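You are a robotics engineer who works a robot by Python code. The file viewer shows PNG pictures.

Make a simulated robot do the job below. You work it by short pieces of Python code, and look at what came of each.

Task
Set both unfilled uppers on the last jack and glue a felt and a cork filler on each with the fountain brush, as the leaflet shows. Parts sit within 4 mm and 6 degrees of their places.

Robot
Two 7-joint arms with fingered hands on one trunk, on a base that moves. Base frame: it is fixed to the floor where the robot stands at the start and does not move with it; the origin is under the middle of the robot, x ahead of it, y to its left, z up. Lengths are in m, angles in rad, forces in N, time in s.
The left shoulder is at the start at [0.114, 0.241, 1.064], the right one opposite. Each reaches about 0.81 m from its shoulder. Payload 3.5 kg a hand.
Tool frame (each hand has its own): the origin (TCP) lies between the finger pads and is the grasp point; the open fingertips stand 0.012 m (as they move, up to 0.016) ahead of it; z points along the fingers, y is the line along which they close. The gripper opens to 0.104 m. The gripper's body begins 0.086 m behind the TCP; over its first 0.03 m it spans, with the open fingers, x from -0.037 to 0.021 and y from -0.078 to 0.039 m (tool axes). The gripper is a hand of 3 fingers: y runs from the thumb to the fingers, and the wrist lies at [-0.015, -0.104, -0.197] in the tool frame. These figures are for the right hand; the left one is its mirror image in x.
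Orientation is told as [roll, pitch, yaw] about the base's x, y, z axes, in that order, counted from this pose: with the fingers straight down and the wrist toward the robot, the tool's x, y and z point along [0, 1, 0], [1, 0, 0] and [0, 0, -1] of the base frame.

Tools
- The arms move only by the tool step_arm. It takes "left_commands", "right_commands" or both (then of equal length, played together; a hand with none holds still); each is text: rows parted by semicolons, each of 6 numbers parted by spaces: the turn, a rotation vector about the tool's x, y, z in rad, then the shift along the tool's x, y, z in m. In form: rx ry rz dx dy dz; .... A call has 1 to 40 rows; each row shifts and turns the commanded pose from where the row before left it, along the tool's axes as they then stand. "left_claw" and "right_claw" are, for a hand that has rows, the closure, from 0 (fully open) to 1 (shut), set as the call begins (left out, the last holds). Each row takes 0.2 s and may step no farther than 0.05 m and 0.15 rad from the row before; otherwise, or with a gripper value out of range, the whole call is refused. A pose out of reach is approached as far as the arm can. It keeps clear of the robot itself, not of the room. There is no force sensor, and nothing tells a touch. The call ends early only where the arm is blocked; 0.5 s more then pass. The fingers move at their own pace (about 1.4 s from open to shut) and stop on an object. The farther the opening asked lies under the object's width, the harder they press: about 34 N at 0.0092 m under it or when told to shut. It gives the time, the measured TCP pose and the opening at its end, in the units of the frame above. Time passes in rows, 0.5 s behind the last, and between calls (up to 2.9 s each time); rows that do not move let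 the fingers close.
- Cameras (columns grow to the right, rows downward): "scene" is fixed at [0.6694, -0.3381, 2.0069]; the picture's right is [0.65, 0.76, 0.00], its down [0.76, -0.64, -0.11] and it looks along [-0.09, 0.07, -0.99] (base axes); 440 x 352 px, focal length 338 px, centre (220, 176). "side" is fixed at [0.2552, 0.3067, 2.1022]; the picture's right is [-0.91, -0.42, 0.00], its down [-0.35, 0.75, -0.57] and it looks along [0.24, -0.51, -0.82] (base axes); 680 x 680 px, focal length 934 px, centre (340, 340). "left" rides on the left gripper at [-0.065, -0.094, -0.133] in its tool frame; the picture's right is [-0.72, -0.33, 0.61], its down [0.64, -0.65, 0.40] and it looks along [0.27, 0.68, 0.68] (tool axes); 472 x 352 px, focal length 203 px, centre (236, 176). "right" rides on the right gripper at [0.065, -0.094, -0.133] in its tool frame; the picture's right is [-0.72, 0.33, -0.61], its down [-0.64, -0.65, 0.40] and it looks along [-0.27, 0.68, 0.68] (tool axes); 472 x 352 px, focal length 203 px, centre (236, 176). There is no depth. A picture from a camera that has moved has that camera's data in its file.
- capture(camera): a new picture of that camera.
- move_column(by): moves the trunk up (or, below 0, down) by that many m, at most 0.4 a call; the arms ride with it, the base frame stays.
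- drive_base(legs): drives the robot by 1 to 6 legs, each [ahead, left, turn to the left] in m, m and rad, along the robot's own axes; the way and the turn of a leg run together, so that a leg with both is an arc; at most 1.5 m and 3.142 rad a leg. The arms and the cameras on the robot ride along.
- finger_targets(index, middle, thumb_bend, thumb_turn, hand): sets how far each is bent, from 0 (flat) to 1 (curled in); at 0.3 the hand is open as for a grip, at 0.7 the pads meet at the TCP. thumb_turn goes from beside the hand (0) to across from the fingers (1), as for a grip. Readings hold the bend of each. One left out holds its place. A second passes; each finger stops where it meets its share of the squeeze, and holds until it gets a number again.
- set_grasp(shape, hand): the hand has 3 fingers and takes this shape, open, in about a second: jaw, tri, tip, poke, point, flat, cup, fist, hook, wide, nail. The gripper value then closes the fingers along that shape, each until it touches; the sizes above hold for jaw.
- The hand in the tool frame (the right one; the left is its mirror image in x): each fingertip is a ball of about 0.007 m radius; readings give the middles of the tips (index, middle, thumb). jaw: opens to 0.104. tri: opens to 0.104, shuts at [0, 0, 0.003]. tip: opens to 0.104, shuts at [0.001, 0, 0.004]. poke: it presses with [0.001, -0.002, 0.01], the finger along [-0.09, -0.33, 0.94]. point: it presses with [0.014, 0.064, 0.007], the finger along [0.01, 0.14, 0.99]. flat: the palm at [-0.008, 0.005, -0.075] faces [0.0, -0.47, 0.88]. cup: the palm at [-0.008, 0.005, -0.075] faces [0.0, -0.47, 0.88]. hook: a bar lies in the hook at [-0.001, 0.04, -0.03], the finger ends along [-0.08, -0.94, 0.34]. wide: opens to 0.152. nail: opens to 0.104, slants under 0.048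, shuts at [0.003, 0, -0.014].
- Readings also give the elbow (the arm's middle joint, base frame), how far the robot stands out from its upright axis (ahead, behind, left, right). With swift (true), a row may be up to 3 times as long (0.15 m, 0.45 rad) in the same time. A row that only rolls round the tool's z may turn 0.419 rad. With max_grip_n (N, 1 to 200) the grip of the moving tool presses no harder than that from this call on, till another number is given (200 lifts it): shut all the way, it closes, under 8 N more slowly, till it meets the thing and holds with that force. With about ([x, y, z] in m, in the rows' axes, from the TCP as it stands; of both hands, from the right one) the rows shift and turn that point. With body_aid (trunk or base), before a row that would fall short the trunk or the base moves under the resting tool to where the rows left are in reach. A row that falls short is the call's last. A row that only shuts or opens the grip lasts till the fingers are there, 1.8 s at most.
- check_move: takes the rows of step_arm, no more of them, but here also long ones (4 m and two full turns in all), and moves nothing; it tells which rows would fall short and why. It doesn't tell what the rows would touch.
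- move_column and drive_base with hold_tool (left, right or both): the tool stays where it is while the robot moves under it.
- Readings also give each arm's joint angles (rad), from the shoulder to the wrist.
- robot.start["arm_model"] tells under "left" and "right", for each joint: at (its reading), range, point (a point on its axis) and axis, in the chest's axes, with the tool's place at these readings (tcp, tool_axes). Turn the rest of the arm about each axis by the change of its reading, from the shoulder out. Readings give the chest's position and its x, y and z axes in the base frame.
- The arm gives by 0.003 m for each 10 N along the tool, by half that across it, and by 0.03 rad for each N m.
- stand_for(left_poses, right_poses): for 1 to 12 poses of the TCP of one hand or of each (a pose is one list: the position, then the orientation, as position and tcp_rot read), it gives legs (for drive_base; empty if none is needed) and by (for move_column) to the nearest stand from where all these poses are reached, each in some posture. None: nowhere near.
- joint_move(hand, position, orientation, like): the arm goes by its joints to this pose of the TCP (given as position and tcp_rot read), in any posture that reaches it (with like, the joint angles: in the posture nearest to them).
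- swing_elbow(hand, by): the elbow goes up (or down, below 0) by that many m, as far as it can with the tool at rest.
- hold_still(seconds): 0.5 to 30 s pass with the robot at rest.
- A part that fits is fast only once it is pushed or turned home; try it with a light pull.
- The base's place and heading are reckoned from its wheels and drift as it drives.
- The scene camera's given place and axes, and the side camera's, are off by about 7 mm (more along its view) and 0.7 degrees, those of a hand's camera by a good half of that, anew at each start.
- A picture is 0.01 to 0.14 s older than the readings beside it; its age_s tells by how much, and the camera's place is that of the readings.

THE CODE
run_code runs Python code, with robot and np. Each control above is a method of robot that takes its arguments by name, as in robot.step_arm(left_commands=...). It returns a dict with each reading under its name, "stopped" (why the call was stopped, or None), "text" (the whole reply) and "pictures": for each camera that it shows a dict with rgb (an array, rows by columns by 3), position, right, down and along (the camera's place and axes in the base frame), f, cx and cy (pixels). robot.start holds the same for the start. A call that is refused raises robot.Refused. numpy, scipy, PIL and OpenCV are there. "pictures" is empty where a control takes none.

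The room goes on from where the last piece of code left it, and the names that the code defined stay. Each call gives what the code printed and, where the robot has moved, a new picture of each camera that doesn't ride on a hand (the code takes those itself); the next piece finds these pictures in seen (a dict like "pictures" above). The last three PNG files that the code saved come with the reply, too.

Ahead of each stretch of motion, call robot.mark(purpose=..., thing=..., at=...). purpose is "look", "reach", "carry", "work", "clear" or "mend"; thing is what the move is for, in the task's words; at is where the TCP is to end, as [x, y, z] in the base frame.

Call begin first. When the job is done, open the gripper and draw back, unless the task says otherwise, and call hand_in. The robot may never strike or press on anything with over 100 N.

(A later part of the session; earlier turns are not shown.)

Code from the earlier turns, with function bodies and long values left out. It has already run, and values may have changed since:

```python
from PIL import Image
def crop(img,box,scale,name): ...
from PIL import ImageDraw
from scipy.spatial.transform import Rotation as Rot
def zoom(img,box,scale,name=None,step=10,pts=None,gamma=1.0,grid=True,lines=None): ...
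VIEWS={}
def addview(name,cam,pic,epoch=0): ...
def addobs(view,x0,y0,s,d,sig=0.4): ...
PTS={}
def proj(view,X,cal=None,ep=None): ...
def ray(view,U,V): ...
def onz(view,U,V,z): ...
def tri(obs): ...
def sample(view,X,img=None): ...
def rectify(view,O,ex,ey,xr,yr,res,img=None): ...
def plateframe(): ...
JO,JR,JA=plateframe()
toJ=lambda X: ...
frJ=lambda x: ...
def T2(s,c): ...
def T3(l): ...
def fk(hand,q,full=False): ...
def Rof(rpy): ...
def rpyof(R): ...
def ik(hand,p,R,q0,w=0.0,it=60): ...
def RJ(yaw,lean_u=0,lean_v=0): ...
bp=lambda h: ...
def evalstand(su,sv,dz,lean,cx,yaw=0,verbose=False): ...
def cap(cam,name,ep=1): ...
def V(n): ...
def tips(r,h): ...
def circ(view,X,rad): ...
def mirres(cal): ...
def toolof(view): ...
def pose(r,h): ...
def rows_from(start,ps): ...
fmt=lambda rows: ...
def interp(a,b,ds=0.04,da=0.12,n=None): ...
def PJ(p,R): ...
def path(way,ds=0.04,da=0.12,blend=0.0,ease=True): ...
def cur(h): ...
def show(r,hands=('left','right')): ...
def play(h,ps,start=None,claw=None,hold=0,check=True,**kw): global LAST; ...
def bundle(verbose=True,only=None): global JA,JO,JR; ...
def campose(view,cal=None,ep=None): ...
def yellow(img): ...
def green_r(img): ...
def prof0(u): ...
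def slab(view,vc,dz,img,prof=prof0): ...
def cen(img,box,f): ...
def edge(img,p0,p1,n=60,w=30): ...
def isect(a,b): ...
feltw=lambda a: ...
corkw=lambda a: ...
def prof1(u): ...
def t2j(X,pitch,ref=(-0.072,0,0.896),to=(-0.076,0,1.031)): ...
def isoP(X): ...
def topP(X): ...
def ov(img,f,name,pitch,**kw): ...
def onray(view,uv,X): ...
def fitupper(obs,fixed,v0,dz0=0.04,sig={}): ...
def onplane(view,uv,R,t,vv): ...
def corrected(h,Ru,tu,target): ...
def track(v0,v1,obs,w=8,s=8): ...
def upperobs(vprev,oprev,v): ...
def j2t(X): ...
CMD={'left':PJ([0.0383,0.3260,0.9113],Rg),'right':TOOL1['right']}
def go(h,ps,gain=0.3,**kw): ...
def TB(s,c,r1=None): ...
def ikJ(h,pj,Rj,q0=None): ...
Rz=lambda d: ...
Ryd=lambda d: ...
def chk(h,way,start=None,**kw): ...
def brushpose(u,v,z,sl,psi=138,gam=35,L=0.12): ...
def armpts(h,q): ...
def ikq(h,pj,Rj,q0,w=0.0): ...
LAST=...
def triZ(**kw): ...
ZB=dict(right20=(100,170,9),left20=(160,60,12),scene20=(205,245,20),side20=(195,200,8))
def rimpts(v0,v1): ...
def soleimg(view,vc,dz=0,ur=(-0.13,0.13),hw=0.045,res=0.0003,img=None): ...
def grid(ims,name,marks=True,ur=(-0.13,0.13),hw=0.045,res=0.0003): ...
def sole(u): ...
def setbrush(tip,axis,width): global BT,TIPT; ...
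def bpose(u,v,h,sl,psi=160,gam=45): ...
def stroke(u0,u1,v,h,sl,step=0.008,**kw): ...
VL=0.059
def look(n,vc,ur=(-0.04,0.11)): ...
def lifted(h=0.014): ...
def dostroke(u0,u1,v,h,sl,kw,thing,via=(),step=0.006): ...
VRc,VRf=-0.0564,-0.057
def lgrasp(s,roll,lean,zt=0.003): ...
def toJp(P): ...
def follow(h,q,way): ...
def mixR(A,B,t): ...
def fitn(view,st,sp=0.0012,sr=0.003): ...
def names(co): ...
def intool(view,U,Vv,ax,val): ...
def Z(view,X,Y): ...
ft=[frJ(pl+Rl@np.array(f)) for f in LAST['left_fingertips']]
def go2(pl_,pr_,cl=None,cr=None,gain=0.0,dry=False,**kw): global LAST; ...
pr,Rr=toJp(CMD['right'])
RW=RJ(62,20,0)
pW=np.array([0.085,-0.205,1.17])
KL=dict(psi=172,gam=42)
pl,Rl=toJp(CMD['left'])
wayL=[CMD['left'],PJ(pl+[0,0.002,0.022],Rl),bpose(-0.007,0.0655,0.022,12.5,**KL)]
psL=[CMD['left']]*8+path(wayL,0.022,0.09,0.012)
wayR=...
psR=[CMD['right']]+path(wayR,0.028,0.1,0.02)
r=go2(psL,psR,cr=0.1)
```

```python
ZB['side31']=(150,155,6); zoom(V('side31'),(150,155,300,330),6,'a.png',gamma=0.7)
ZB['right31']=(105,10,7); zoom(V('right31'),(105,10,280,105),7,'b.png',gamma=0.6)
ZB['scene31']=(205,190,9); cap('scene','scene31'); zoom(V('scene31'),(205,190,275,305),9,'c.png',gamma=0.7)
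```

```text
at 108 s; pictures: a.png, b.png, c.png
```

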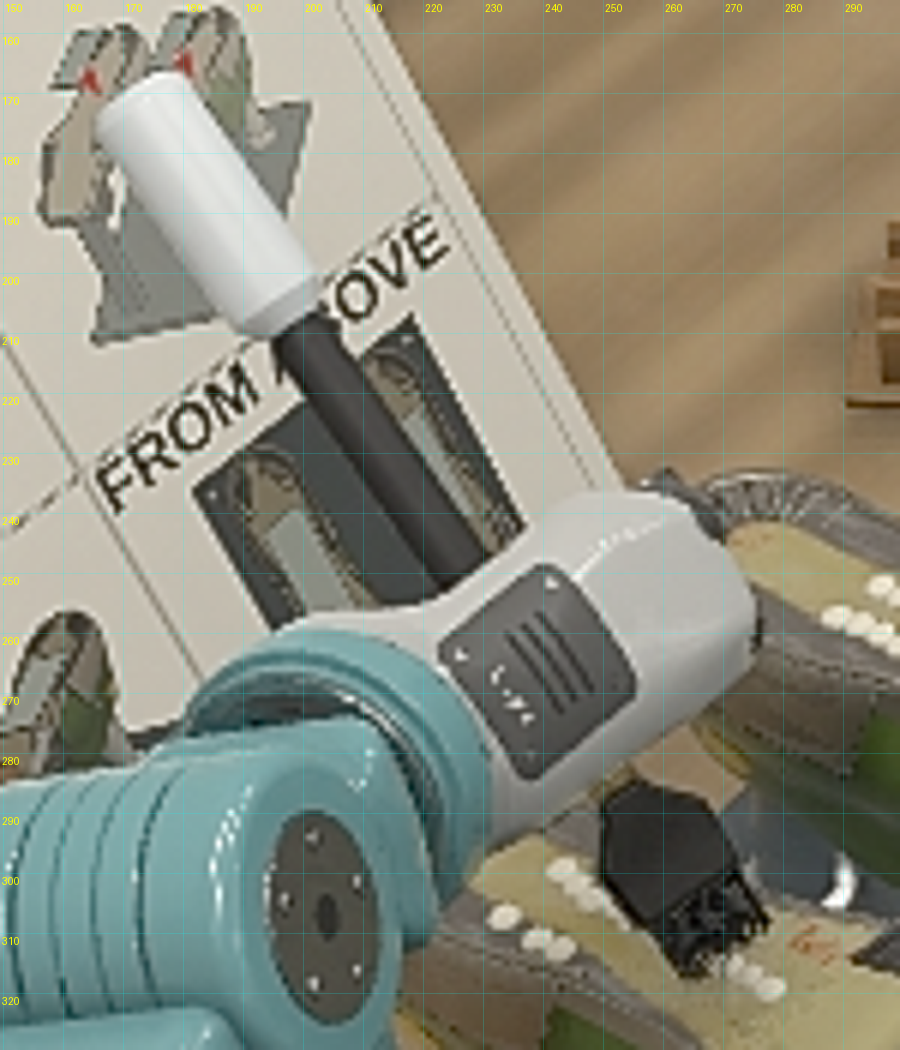

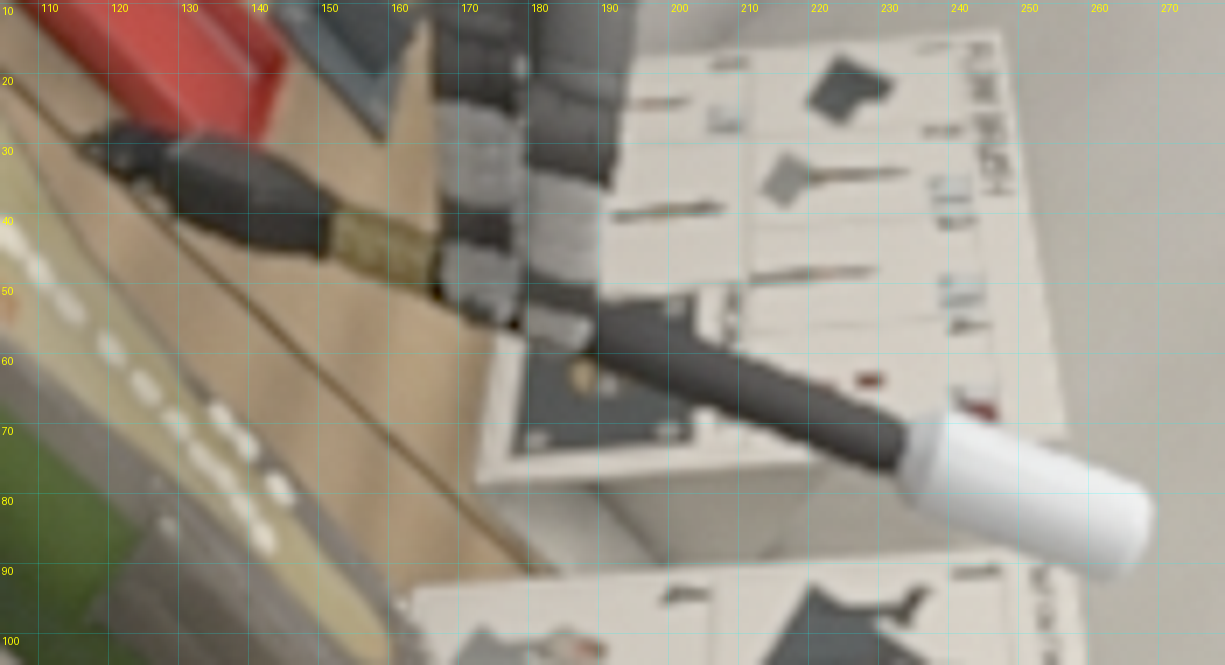

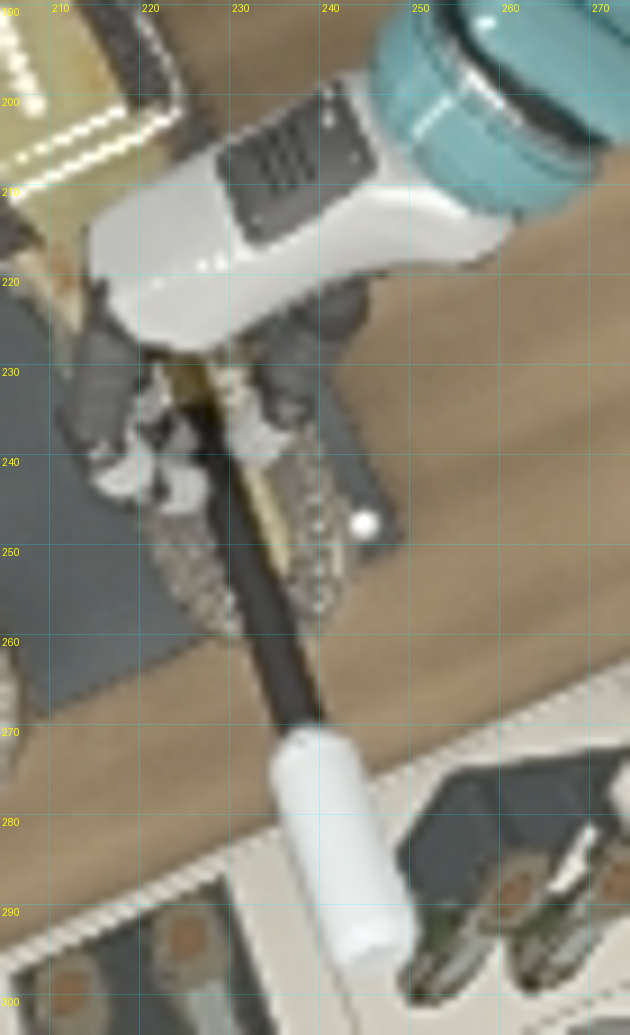

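```python
ZB['left31']=(160,130,6)
pl,Rl=toJp(cur('left')); plc,Rlc=toJp(CMD['left'])
res={}
for nm,kw in dict(HA=dict(left31=(637,458),right31=(430,262),scene31=(196,403)),HS=dict(left31=(152,866),side31=(300,331),right31=(908,444)),BE=dict(side31=(138,94),right31=(1128,535),scene31=(376,952)),HT=dict(left31=(1062,108),side31=(730,950),right31=(90,140)),C1=dict(left31=(975,234),side31=(650,925)),C2=dict(left31=(866,128),side31=(738,872))).items():
    X,r=triZ(**kw); res[nm]=X; print(nm,X.round(4),((X-pl)@Rl).round(4),((X-plc)@Rlc).round(4),r)
a=res['HT']-res['BE']; print(np.linalg.norm(a)); a/=np.linalg.norm(a); print(a,a@Rlc,np.degrees(np.arctan2(a[1],a[0])),np.degrees(np.arcsin(-a[2])))
ww=res['C1']-res['C2']; print(ww,np.linalg.norm(ww),ww@Rlc)
```

```text
HA [0.0387 0.0627 1.0975] [-0.0154 -0.0052  0.0014] [-0.0179 -0.0063  0.0025] [ 0.66 -0.77  1.69 -0.02  0.58  0.01]
HS [0.1249 0.0528 1.1601] [ 0.0913 -0.0031  0.0079] [ 0.0889 -0.0043  0.0089] [-0.27 -0.48 -0.8   0.14 -0.4   0.23]
BE [0.1746 0.0459 1.1963] [ 0.153  -0.0008  0.0119] [ 0.1506 -0.002   0.0128] [ 0.13  0.67  1.1   0.55 -0.02 -0.45]
HT [-0.0131  0.0666  1.0577] [-0.0808 -0.0052 -0.0001] [-0.0833 -0.0061  0.0011] [ 0.22 -0.78  0.68  0.85  2.13  0.63]
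C1 [-0.0017  0.0804  1.0729] [-0.0632 -0.0173 -0.0098] [-0.0657 -0.0184 -0.0085] [-0.15  0.21  0.4   0.41]
C2 [-0.0059  0.0572  1.0755] [-0.0636  0.0061 -0.0059] [-0.066   0.0051 -0.0048] [ 0.31 -0.41 -0.67 -0.74]
0.23417765370914131
[-0.80116185  0.0880866  -0.59192943] [-0.99859066 -0.01738198 -0.05014533] 173.72561299656797 36.294046164042626
[ 0.00418481  0.02323529 -0.00259236] 0.02375103947873783 [ 0.00036535 -0.02345807 -0.00370102]
at 108 s; pictures: none, as the robot has not moved
```

```python
def setb(tip,ax,roll):
    wv=np.array([0,np.cos(np.radians(roll)),np.sin(np.radians(roll))])
    setbrush(tip,ax,wv)
    if BT[2,2]>0: setbrush(tip,ax,-wv)
setb([-0.0813,-0.0063,0.0005],[-0.9986,-0.017,-0.05],9.5)
KL=dict(psi=175,gam=44)
def lstroke(u0,u1,v,h0,h1,sl,kw,thing,via=(),step=0.006,lift=0.014,dry=False):
    n=int(np.ceil(abs(u1-u0)/step))
    s1=[bpose(u,v,h,sl,**kw) for u,h in zip(np.linspace(u0,u1,n+1),np.linspace(h0,h1,n+1))]
    ps=path([CMD['left']]+list(via)+[bpose(u0-0.003,v,0.010,sl,**kw)],0.028,0.11,0.012)
    ps+=interp(ps[-1],s1[0],n=3)+s1[1:]
    if lift: ps+=[bpose(u1+0.002,v,lift*0.4,sl,**kw),bpose(u1+0.001,v,lift,sl,**kw)]
    if dry: print(len(ps),robot.check_move(left_commands=fmt(rows_from(CMD['left'],ps)))['text'][:300]); return ps
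    robot.mark(purpose='work',thing=thing,at=list(s1[-1][0]))
    r=go('left',ps,gain=0.0); print(r['left_fingertips'],r['left_opening']); return r
lstroke(-0.005,0.068,VL+0.0062,-0.0005,-0.002,12.5,KL,'glue for the felt filler on the left upper')
def look2(n,vc,ur):
    for c in ('right','side','left'): cap(c,c+str(n))
    grid([soleimg(v+str(n),vc,res=0.0002,ur=ur,hw=0.04) for v in('side','right','left')],'a.png',res=0.0002,ur=ur,hw=0.04)
    ZB['left%d'%n]=(160,130,6); zoom(V('left%d'%n),(160,130,360,290),6,'b.png',gamma=0.6)
look2(32,VL,(-0.04,0.11))
```

```text
stopped None t 112.6
left J [0.1221 0.0568 1.0897] rpyJ [  47.    -8.9 -100.7] open 0.0001 q [1.562, 0.831, -1.41, 1.756, 1.73, -0.559, -1.196] elbow [-0.183  0.405  1.195]
[0.2041, -0.3379, -0.251] [0.2476, -0.3481, 1.2207]
err J mm [-1.2 -0.7  0.7] deg [-0.26  0.3   0.05]
[[-0.0051, 0.003, 0.0046], [0.0108, 0.0015, 0.0035], [0.0003, -0.0033, 0.0026]] 0.0001
at 113 s; pictures: scene, side, a.png, b.png
```

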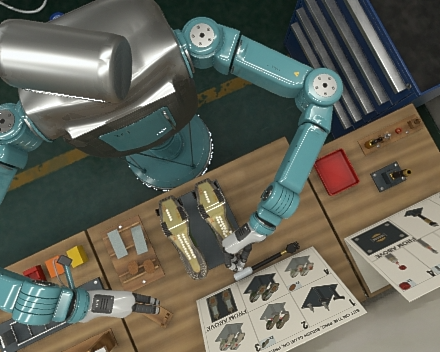

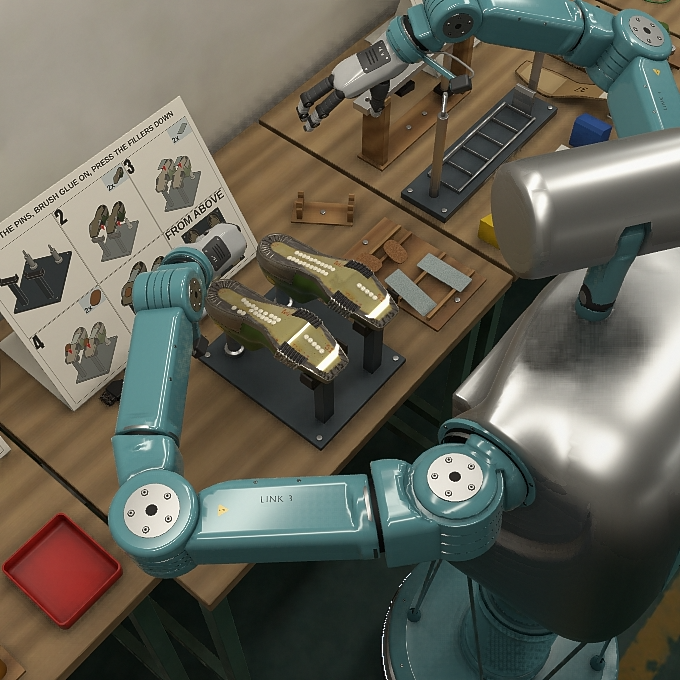

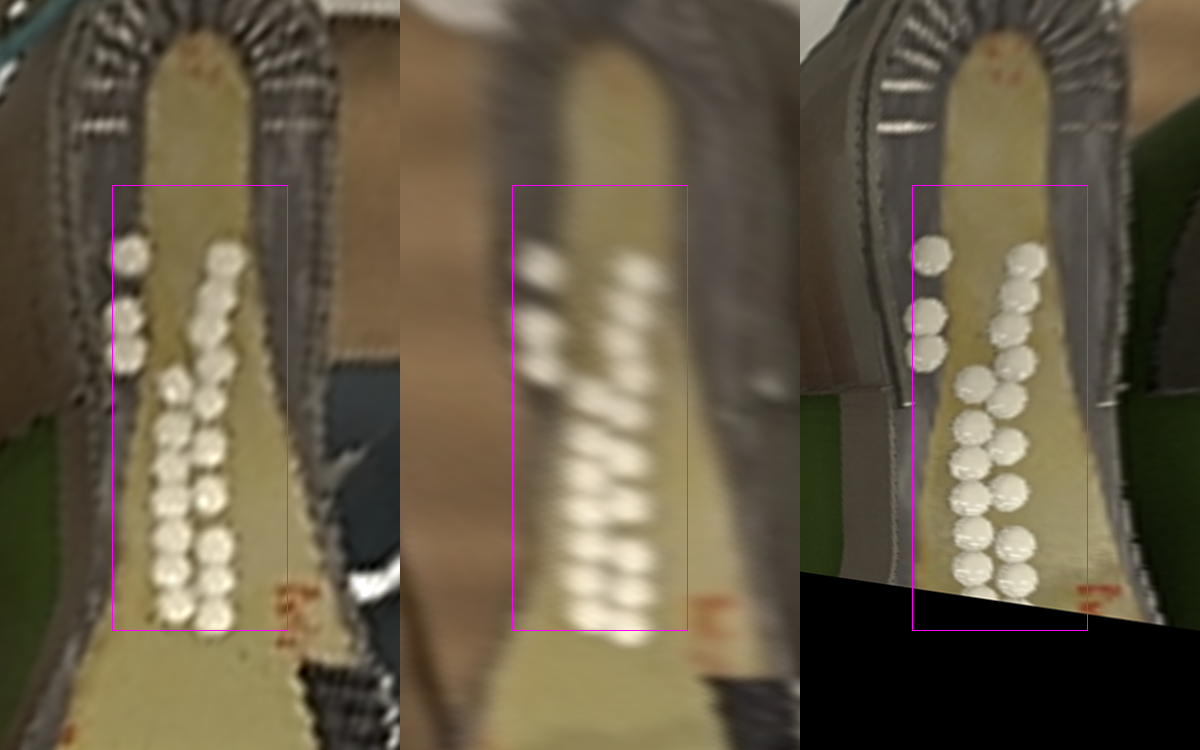

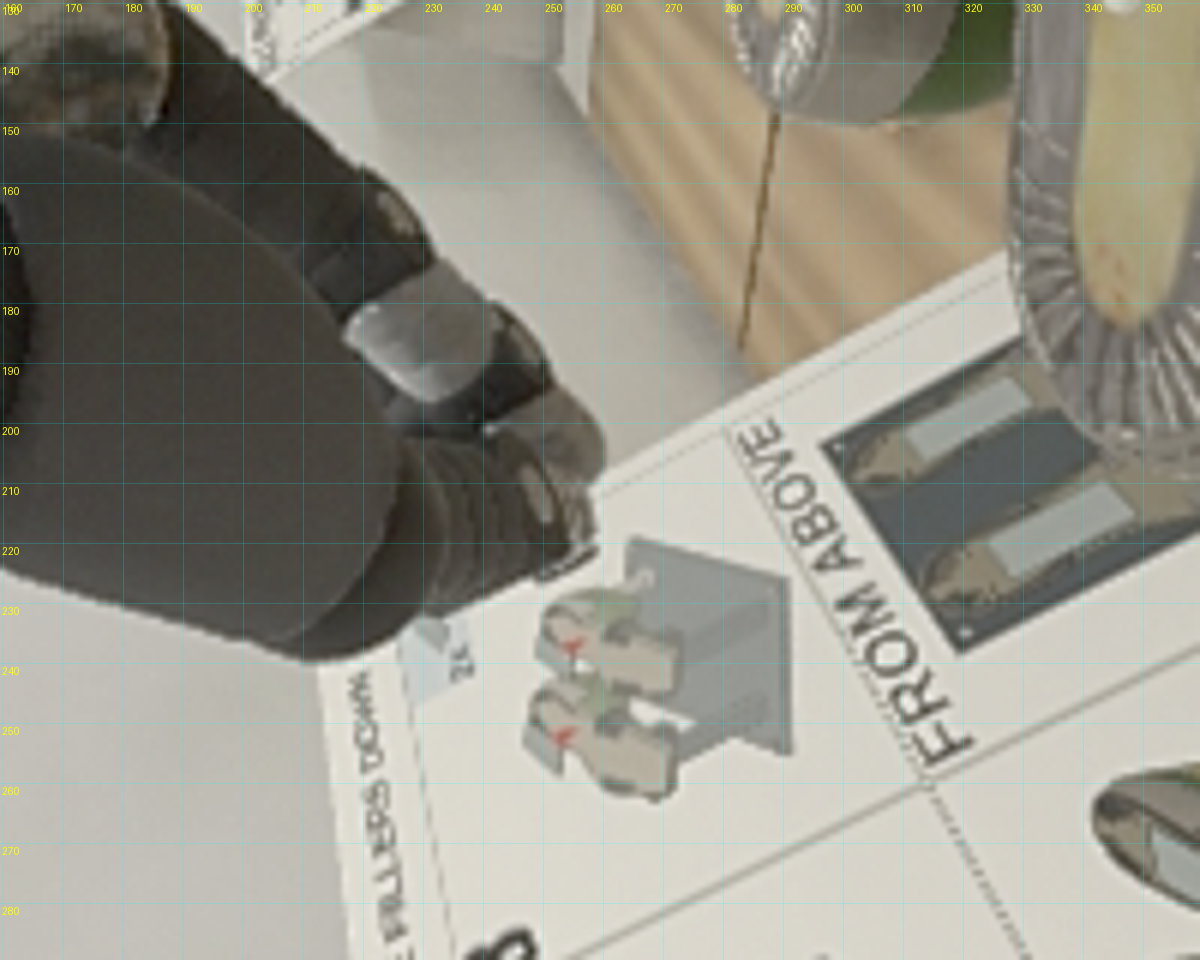

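```python
cap('scene','scene32')
ZB['scene32']=(195,215,9); zoom(V('scene32'),(195,215,325,305),9,'a.png',gamma=0.7)
zoom(V('left32'),(0,0,472,352),2.4,'b.png',gamma=0.7,step=50)
zoom(V('right32'),(0,0,300,240),4,'c.png',gamma=0.7,step=20)
o={k:proj('side31',PTS[k]) for k in PTS if k.startswith('j') or k in('LBR','LTR')}
t=track('side17','side32',o,w=6,s=4); print({k:(t[k]-o[k]).round(1).tolist() for k in o})
o={'a':np.array([178.,100]),'b':np.array([74.,405]),'c':np.array([40.,290]),'d':np.array([95.,232])}
t=track('side28','side32',o,w=8,s=6); print({k:(t[k]-o[k]).round(1).tolist() for k in o})
```

```text
{'LBR': [0.0, 0.0], 'LTR': [-1.0, -0.6], 'jLh': [0.0, 0.0], 'jLpLh': [0.0, 0.0], 'jLpLt': [0.0, 0.0], 'jLpRh': [0.0, 0.0], 'jLpRt': [0.0, 0.0], 'jLtL': [0.0, 0.0], 'jLtR': [0.0, 0.0], 'jRh': [0.0, 0.0], 'jRpLh': [0.0, 0.0], 'jRpLt': [0.0, 0.0], 'jRpRh': [0.0, 0.0], 'jRpRt': [0.0, 0.0], 'jRtL': [0.0, 0.0], 'jRtR': [0.0, 0.0]}
{'a': [-1.0, -0.6], 'b': [-0.4, -0.6], 'c': [-1.0, -1.2], 'd': [-0.6, -0.4]}
at 113 s; pictures: a.png, b.png, c.png
```

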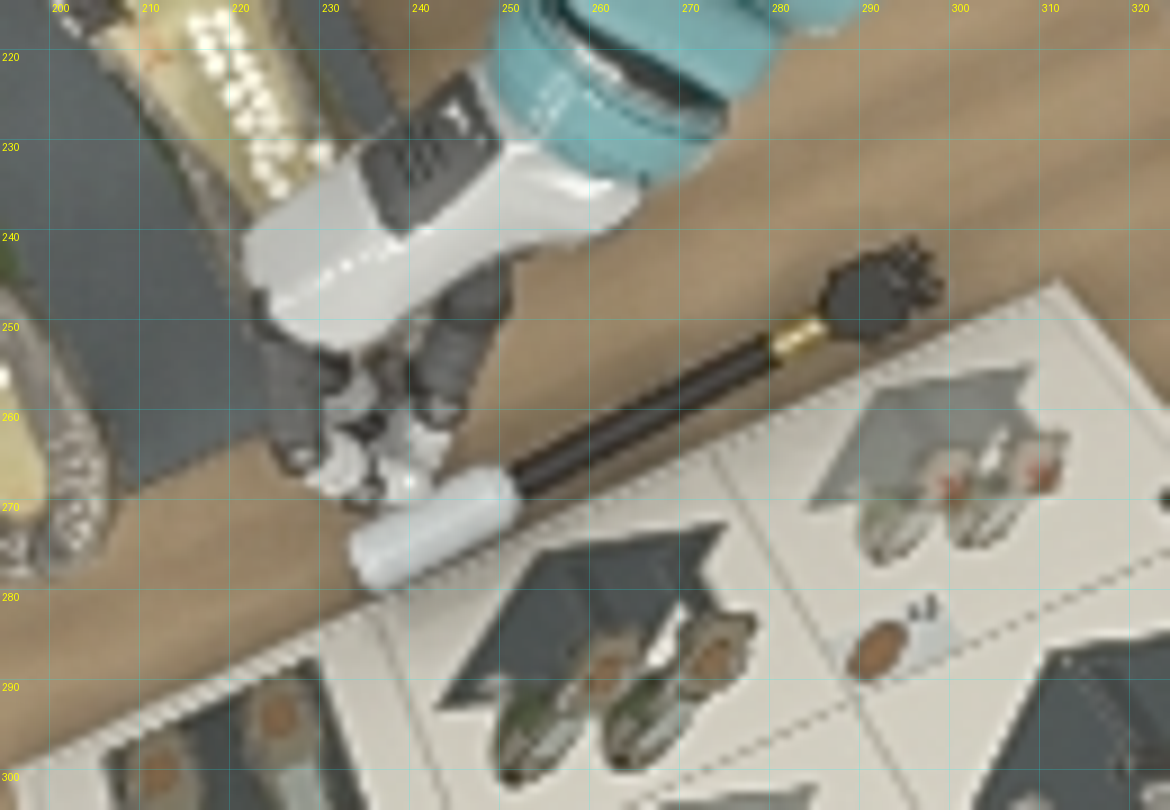

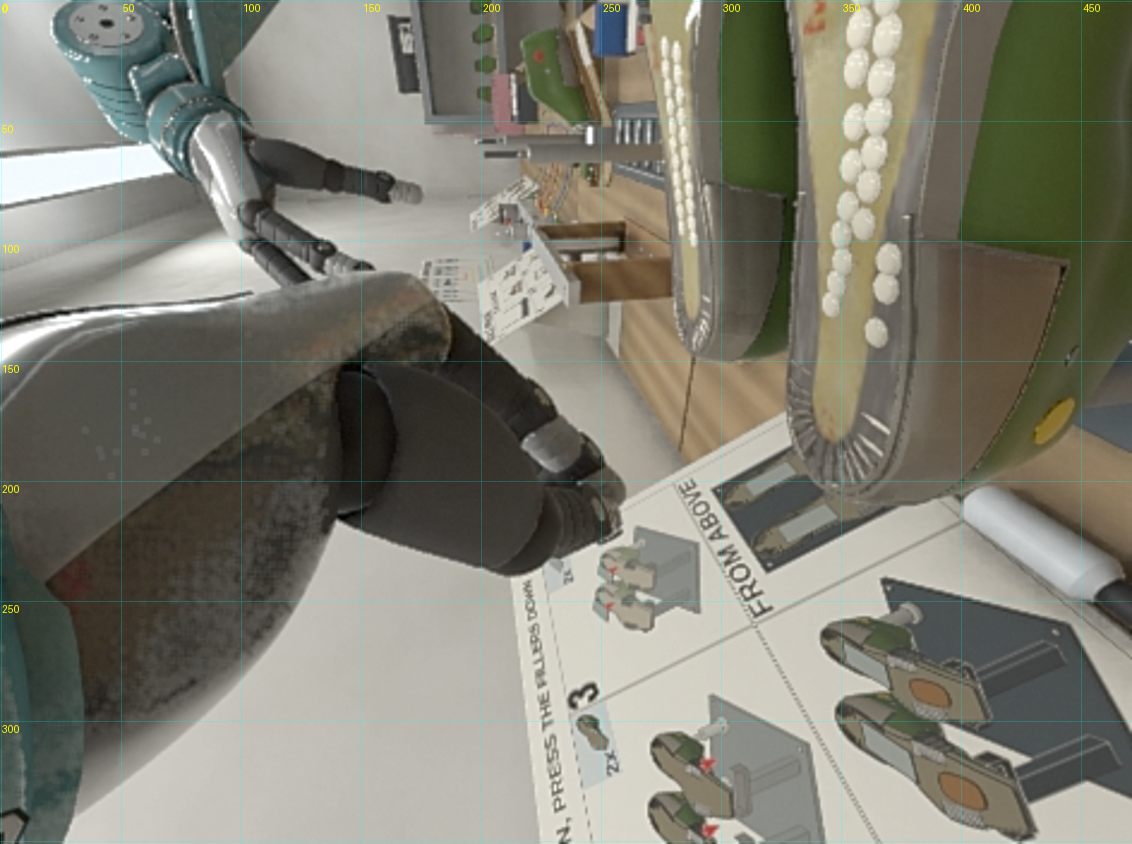

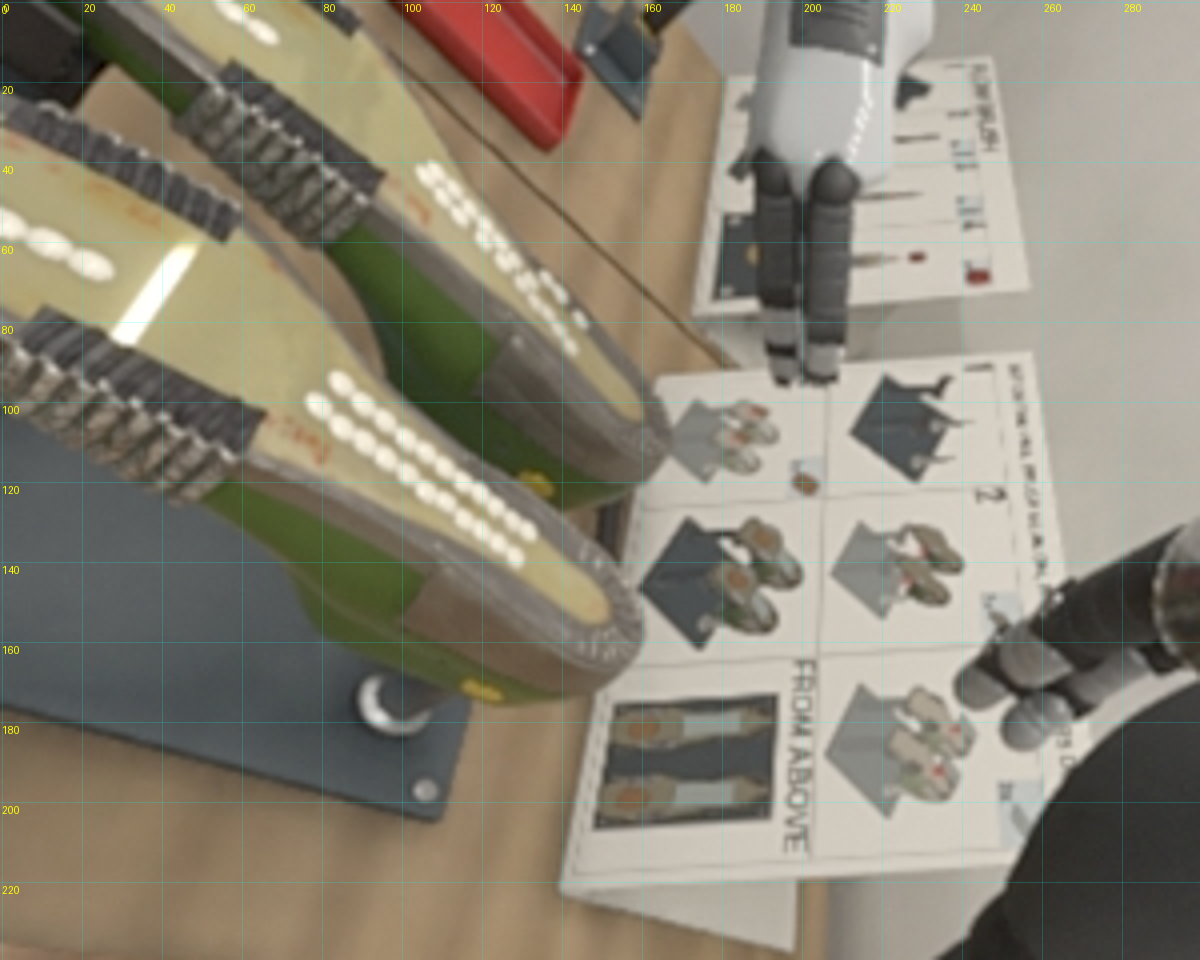

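```python
ZB['side32']=(335,210,7); zoom(V('side32'),(335,210,495,335),7,'a.png',gamma=0.8)
def topimg(view,z,ur,vr,res=0.00025):
    uu=np.arange(ur[1],ur[0],-res)-res/2; vv=np.arange(vr[1],vr[0],-res)-res/2
    X=np.stack(np.broadcast_arrays(uu[:,None],vv[None,:],np.full((1,1),z)),-1)
    return sample(view,frJ(X),None)
def showtop(views,z,ur,vr,name,res=0.00025,polys=(),gamma=0.8):
    ims=[]
    for v in views:
        a=np.clip(np.asarray(topimg(v,z,ur,vr,res),float),0,255); im=Image.fromarray(((a/255)**gamma*255).astype(np.uint8)); dr=ImageDraw.Draw(im,'RGBA')
        T=lambda u,v_:((vr[1]-v_)/res,(ur[1]-u)/res)
        for u in np.arange(np.ceil(ur[0]*100),ur[1]*100)/100:
            dr.line([T(u,vr[0]),T(u,vr[1])],fill=(0,255,255,45)); dr.text((2,T(u,0)[1]),'%d'%round(u*1000),fill=(255,255,0,255))
        for v_ in np.arange(np.ceil(vr[0]*100),vr[1]*100)/100:
            dr.line([T(ur[0],v_),T(ur[1],v_)],fill=(0,255,255,45)); dr.text((T(0,v_)[0],2),'%d'%round(v_*1000),fill=(255,255,0,255))
        for P in polys: dr.line([T(p[0],p[1]) for p in list(P)+[P[0]]],fill=(255,0,255,220))
        ims.append(im)
    W=Image.new('RGB',(sum(i.width for i in ims),ims[0].height)); x=0
    for i in ims: W.paste(i,(x,0)); x+=i.width
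    W.save(name)
FA=np.array([toJ(PTS['fA%d'%k]) for k in(1,2,3,4)]); FB=np.array([toJ(PTS['fB%d'%k]) for k in(1,2,3,4)])
showtop(['side32','scene32'],0.866,(-0.145,0.095),(-0.325,-0.17),'b.png',polys=[FA,FB])
print([k for k in VIEWS if k.startswith('right')])
```

```text
['right0', 'right1', 'right17', 'right18', 'right19', 'right20', 'right21', 'right22', 'right23', 'right24', 'right25', 'right26', 'right27', 'right28', 'right29', 'right30', 'right31', 'right32']
at 113 s; pictures: a.png, b.png
```

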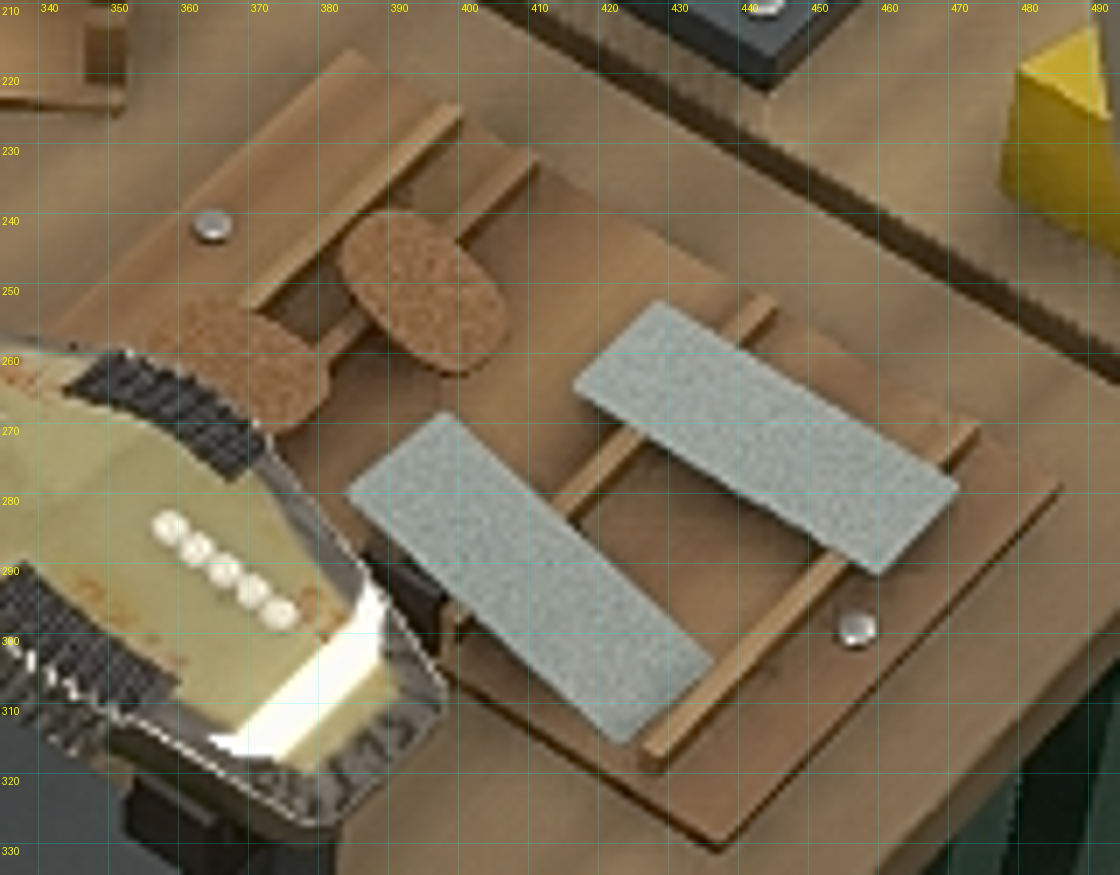

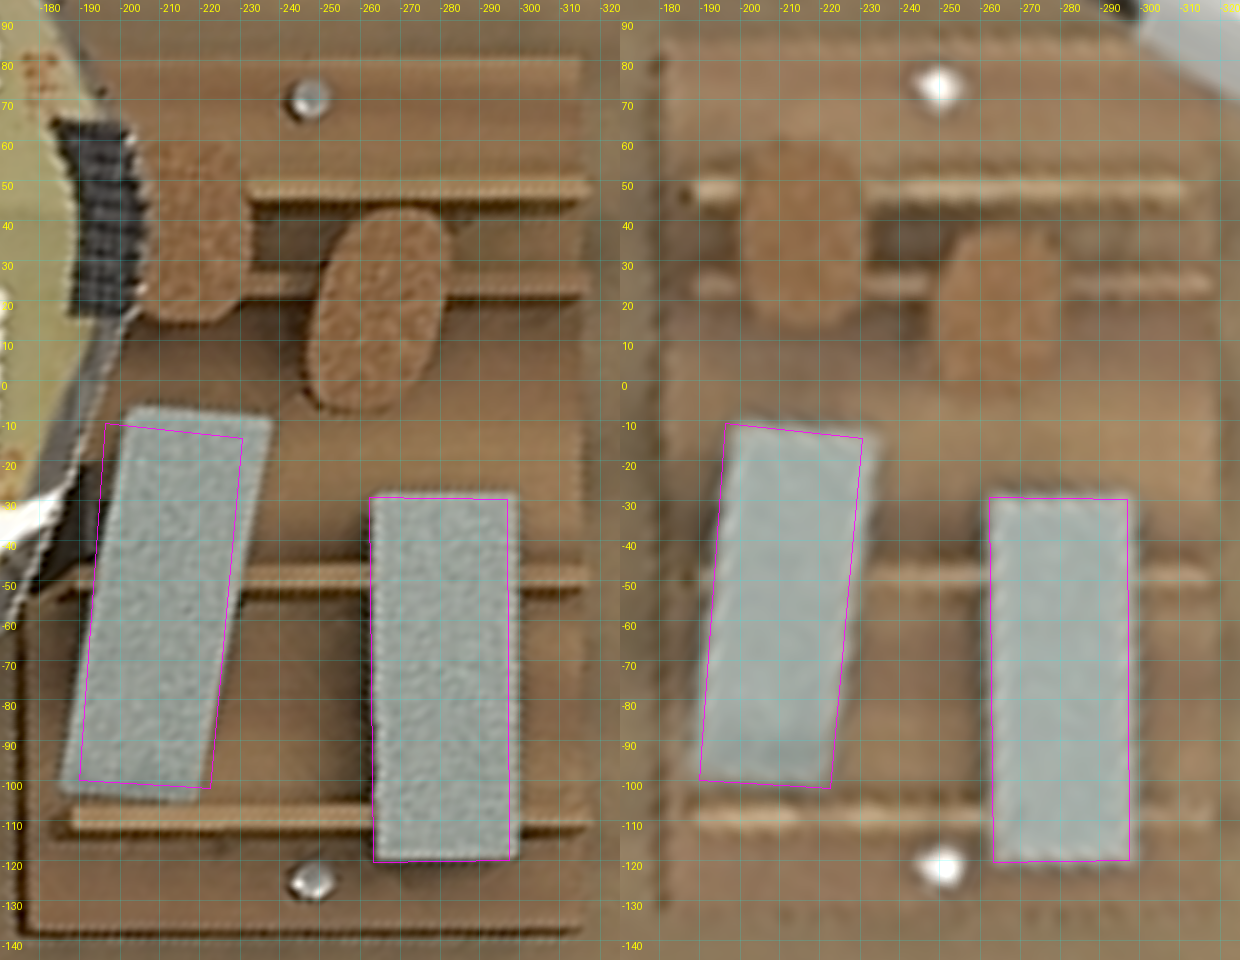

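```python
def sqR(slope,yaw=90,rel=0): 
    "hand square to a plane that falls by slope (deg) toward +u"
    return Ryd(slope-rel)@RJ(yaw,0,0)
print(sqR(12.5).round(2))
qR=np.array(LAST['right_joint angles']); qL=np.array(LAST['left_joint angles'])
way=[toJp(CMD['right']),(np.array([-0.0775,-0.280,0.87]),sqR(0)),(np.array([-0.05,-0.2,1.09]),sqR(5)),(np.array([0.026,VL,1.03]),sqR(12.5)),(np.array([-0.05,-0.2,1.09]),sqR(5)),(np.array([-0.071,-0.209,0.867]),sqR(-11,85)),(np.array([-0.05,-0.2,1.09]),sqR(5)),(np.array([0.014,VRf,1.035]),sqR(12.5)),(np.array([0.036,-0.216,1.08]),sqR(0)),(np.array([0.036,-0.216,0.87]),sqR(0)),(np.array([0.0,-0.2,1.08]),sqR(0)),(np.array([-0.076,VL,1.04]),sqR(-11)),(np.array([0.0135,-0.264,0.868]),sqR(-23,80))]
for wv,o in zip(way[1:],follow('right',qR,way)): print(wv[0],o, armpts('right',o[0])[[0,2,5]].round(2).tolist())
bt=toJ(onz('scene32',*Z('scene32',935,262),0.856)); ba=toJ(onz('scene32',*Z('scene32',772,352),0.858)); bs=toJ(onz('scene32',*Z('scene32',515,484),0.860)); be=toJ(onz('scene32',*Z('scene32',357,563),0.861))
print(bt,ba,bs,be)
print(toJ(onz('scene32',*Z('scene32',1057,283),0.852)),toJ(onz('scene32',*Z('scene32',380,597),0.852)))
RLw=RJ(-25,12,-15); pLw=np.array([0.125,0.24,1.06])
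print(follow('left',qL,[toJp(CMD['left']),(pLw,RLw),(np.array([0.184,0.15,0.863]),RJ(2,10,-25))]))
```

```text
[[-0.98  0.   -0.22]
 [ 0.    1.    0.  ]
 [ 0.22 -0.   -0.98]]
[-0.0775 -0.28    0.87  ] (array([ 0.77,  1.11, -0.96,  1.88,  1.71, -1.09, -1.06]), np.float64(0.0), np.float64(0.63)) [[-0.29, -0.54, 1.11], [-0.06, -0.39, 1.07], [-0.14, -0.37, 1.0]]
[-0.05 -0.2   1.09] (array([ 1.49,  0.9 , -1.1 ,  1.87,  1.98, -1.42, -0.56]), np.float64(0.0), np.float64(0.59)) [[-0.2, -0.5, 1.19], [-0.02, -0.3, 1.29], [-0.1, -0.29, 1.23]]
[0.026 0.059 1.03 ] (array([ 1.51, -0.  , -1.22,  0.98,  1.76, -1.34, -0.58]), np.float64(0.0), np.float64(0.4)) [[-0.1, -0.25, 1.18], [0.08, -0.05, 1.22], [-0.01, -0.04, 1.17]]
[-0.05 -0.2   1.09] (array([ 1.5 ,  0.91, -1.12,  1.87,  1.99, -1.41, -0.57]), np.float64(0.0), np.float64(0.6)) [[-0.2, -0.5, 1.2], [-0.02, -0.3, 1.28], [-0.1, -0.29, 1.23]]
[-0.071 -0.209  0.867] (array([ 0.82,  1.05, -1.11,  2.09,  1.3 , -0.84, -0.68]), np.float64(0.0), np.float64(0.42)) [[-0.28, -0.53, 1.1], [-0.1, -0.31, 1.06], [-0.17, -0.3, 0.99]]
[-0.05 -0.2   1.09] (array([ 1.48,  0.9 , -1.09,  1.87,  1.98, -1.42, -0.56]), np.float64(0.0), np.float64(0.59)) [[-0.2, -0.5, 1.19], [-0.02, -0.3, 1.28], [-0.1, -0.29, 1.23]]
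[ 0.014 -0.057  1.035] (array([ 1.46,  0.37, -1.2 ,  1.36,  1.84, -1.39, -0.57]), np.float64(0.0), np.float64(0.62)) [[-0.12, -0.36, 1.17], [0.07, -0.16, 1.22], [-0.02, -0.15, 1.18]]
[ 0.036 -0.216  1.08 ] (array([ 1.53,  0.78, -1.14,  1.53,  1.92, -1.44, -0.82]), np.float64(0.0), np.float64(0.56)) [[-0.17, -0.47, 1.2], [0.05, -0.32, 1.28], [-0.03, -0.31, 1.22]]
[ 0.036 -0.216  0.87 ] (array([ 1.05,  0.7 , -1.07,  1.4 ,  1.66, -1.21, -1.1 ]), np.float64(0.0), np.float64(0.79)) [[-0.19, -0.45, 1.09], [0.05, -0.32, 1.07], [-0.03, -0.31, 1.0]]
[ 0.   -0.2   1.08] (array([ 1.49,  0.83, -1.12,  1.72,  1.9 , -1.4 , -0.69]), np.float64(0.0), np.float64(0.61)) [[-0.18, -0.48, 1.19], [0.02, -0.3, 1.28], [-0.06, -0.29, 1.21]]
[-0.076  0.059  1.04 ] (array([ 1.56,  0.24, -1.4 ,  1.91,  1.28, -1.11,  0.05]), np.float64(0.0), np.float64(0.6)) [[-0.1, -0.32, 1.19], [-0.1, -0.05, 1.23], [-0.17, -0.04, 1.16]]
[ 0.0135 -0.264   0.868 ] (array([ 0.78,  1.08, -1.03,  1.88,  1.4 , -0.66, -0.96]), np.float64(0.0), np.float64(0.63)) [[-0.29, -0.53, 1.1], [-0.07, -0.37, 1.05], [-0.11, -0.35, 0.96]]
[0.1806285  0.25936793 0.856     ] [0.18392473 0.19080389 0.858     ] [0.18610757 0.08546638 0.86      ] [0.1867926 0.0216088 0.861    ]
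[0.20711181 0.29706637 0.852     ] [0.20281517 0.02356263 0.852     ]
[(array([ 1.1 ,  1.03, -0.79,  1.71,  1.33, -0.9 ,  0.16]), np.float64(0.0), np.float64(0.8)), (array([ 0.86,  0.56, -0.84,  1.31,  0.7 , -0.68,  0.8 ]), np.float64(0.0), np.float64(0.96))]
at 113 s; pictures: none, as the robot has not moved
```

```python
def clawof(w_): return 1-w_/0.104
RgB=sqR(0,90); gB=np.array([-0.0775,-0.2800,0.8705])
wayR=[CMD['right'],PJ(np.array([-0.03,-0.255,1.05]),mixR(toJp(CMD['right'])[1],RgB,0.65)),PJ(gB+[0,0,0.085],RgB),PJ(gB+[0,0,0.025],RgB)]
psR=path(wayR,0.036,0.11,0.03)
pl,Rl=toJp(CMD['left'])
wayL=[CMD['left'],PJ(np.array([0.122,0.16,1.09]),mixR(Rl,RLw,0.45)),PJ(pLw,RLw)]
psL=path(wayL,0.03,0.135,0.03)
print(len(psR),len(psL))
robot.mark(purpose='reach',thing='felt filler',at=list(frJ(gB)))
r=go2(psL,psR,cl=0.7,cr=clawof(0.050))
print(r['right_fingertips'])
for c in ('right','side','left'): cap(c,c+'33')
zoom(V('right33'),(60,100,330,330),4.2,'a.png',gamma=0.7,step=20,lines=[proj('right33',frJ(np.vstack([FB,FB[:1]])))-0.5,proj('right33',frJ(np.vstack([FA,FA[:1]])))-0.5])
zoom(V('left33'),(0,0,472,352),2.4,'b.png',gamma=0.7,step=50)
```

```text
11 12
stopped None t 115.5
left J [0.1242 0.2392 1.0596] rpyJ [ -9.4 -16.8 -22. ] open 0.0316 q [1.663, 1.148, -1.557, 1.721, 1.524, -0.613, 0.236] elbow [-0.253  0.469  1.212]
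right J [-0.0753 -0.2796  0.8986] rpyJ [ 0.2  0.  90. ] open 0.0494 q [1.234, 1.203, -1.44, 1.929, 1.881, -0.965, -1.058] elbow [-0.278 -0.55   1.163]
[0.2041, -0.3379, -0.251] [0.2475, -0.3481, 1.2206]
left err J mm [-0.8 -0.8 -0.4] deg [-0.29  0.28 -0.05]
right err J mm [2.2 0.4 3.1] deg [-0.    0.17  0.01]
[[0.0064, 0.0317, 0.0035], [-0.0105, 0.0322, 0.0041], [-0.0001, -0.0326, 0.0032]]
at 115 s; pictures: scene, side, a.png, b.png
```

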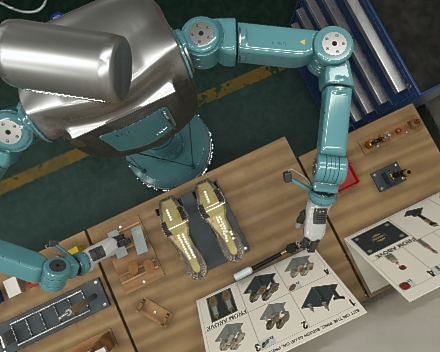

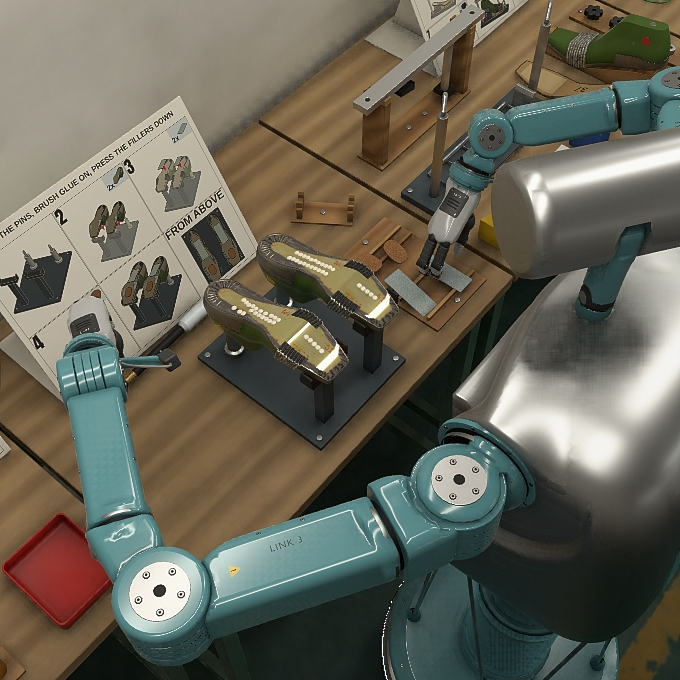

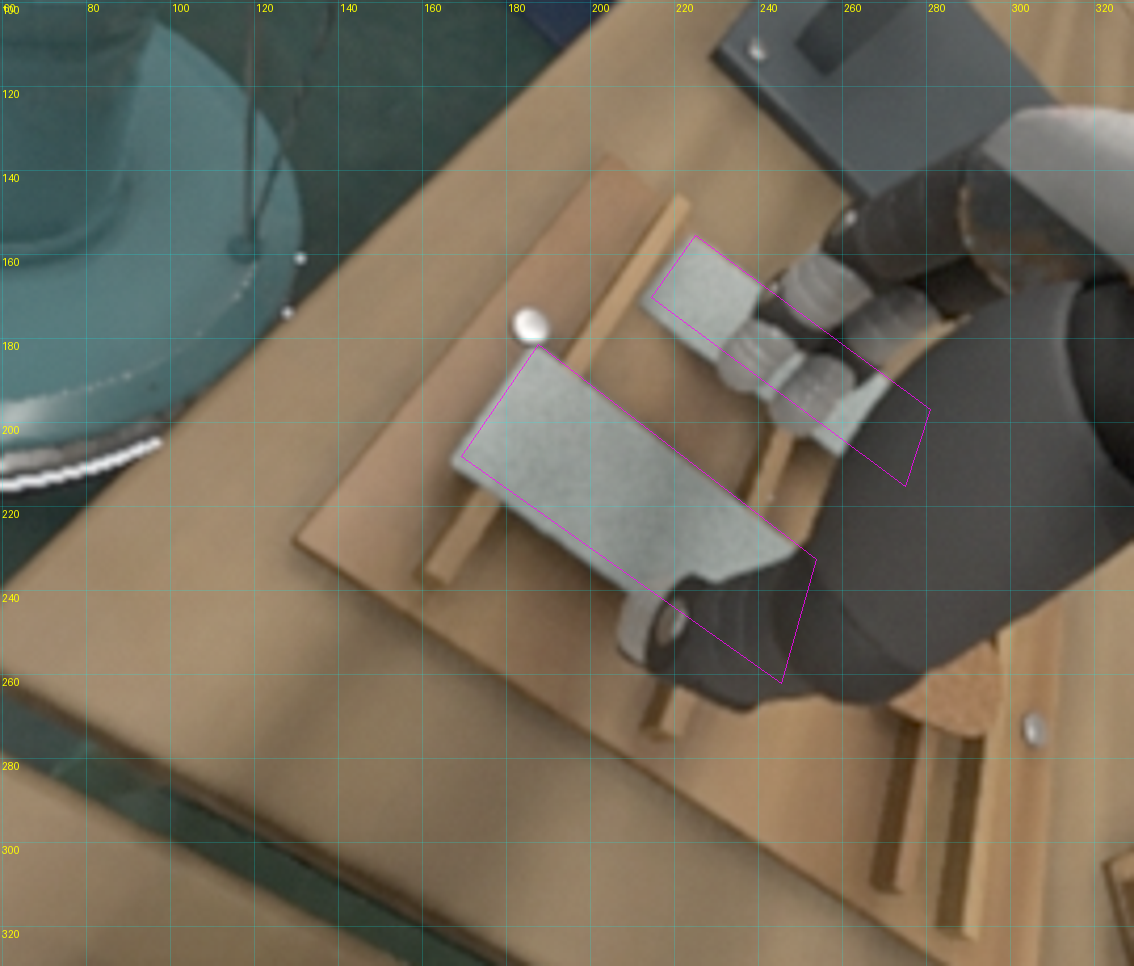

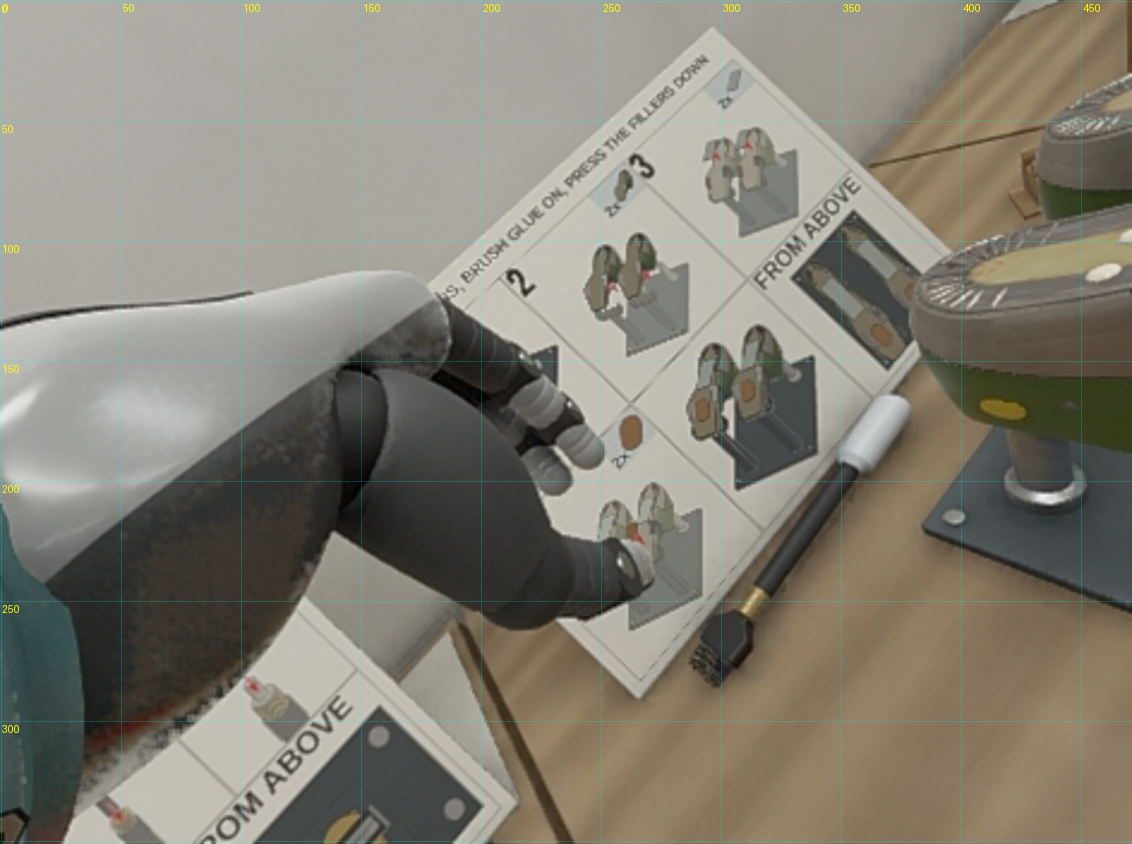

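```python
ZB['right33']=(150,95,7); zoom(V('right33'),(150,95,320,285),7,'a.png',gamma=0.7,pts=[proj('right33',PTS[k])-0.5 for k in('tsN','tsF','sNR','cNR','tNL','fB1','fB2','fA1','fA2')])
ZB['side32']=(375,240,11); zoom(V('side32'),(375,240,480,325),11,'b.png',gamma=0.8,pts=[proj('side32',PTS[k])-0.5 for k in('tsN','fB1','fB2','fB3','fB4','fA1','fA2','fA3','fA4')])
```

```text
at 115 s; pictures: a.png, b.png
```

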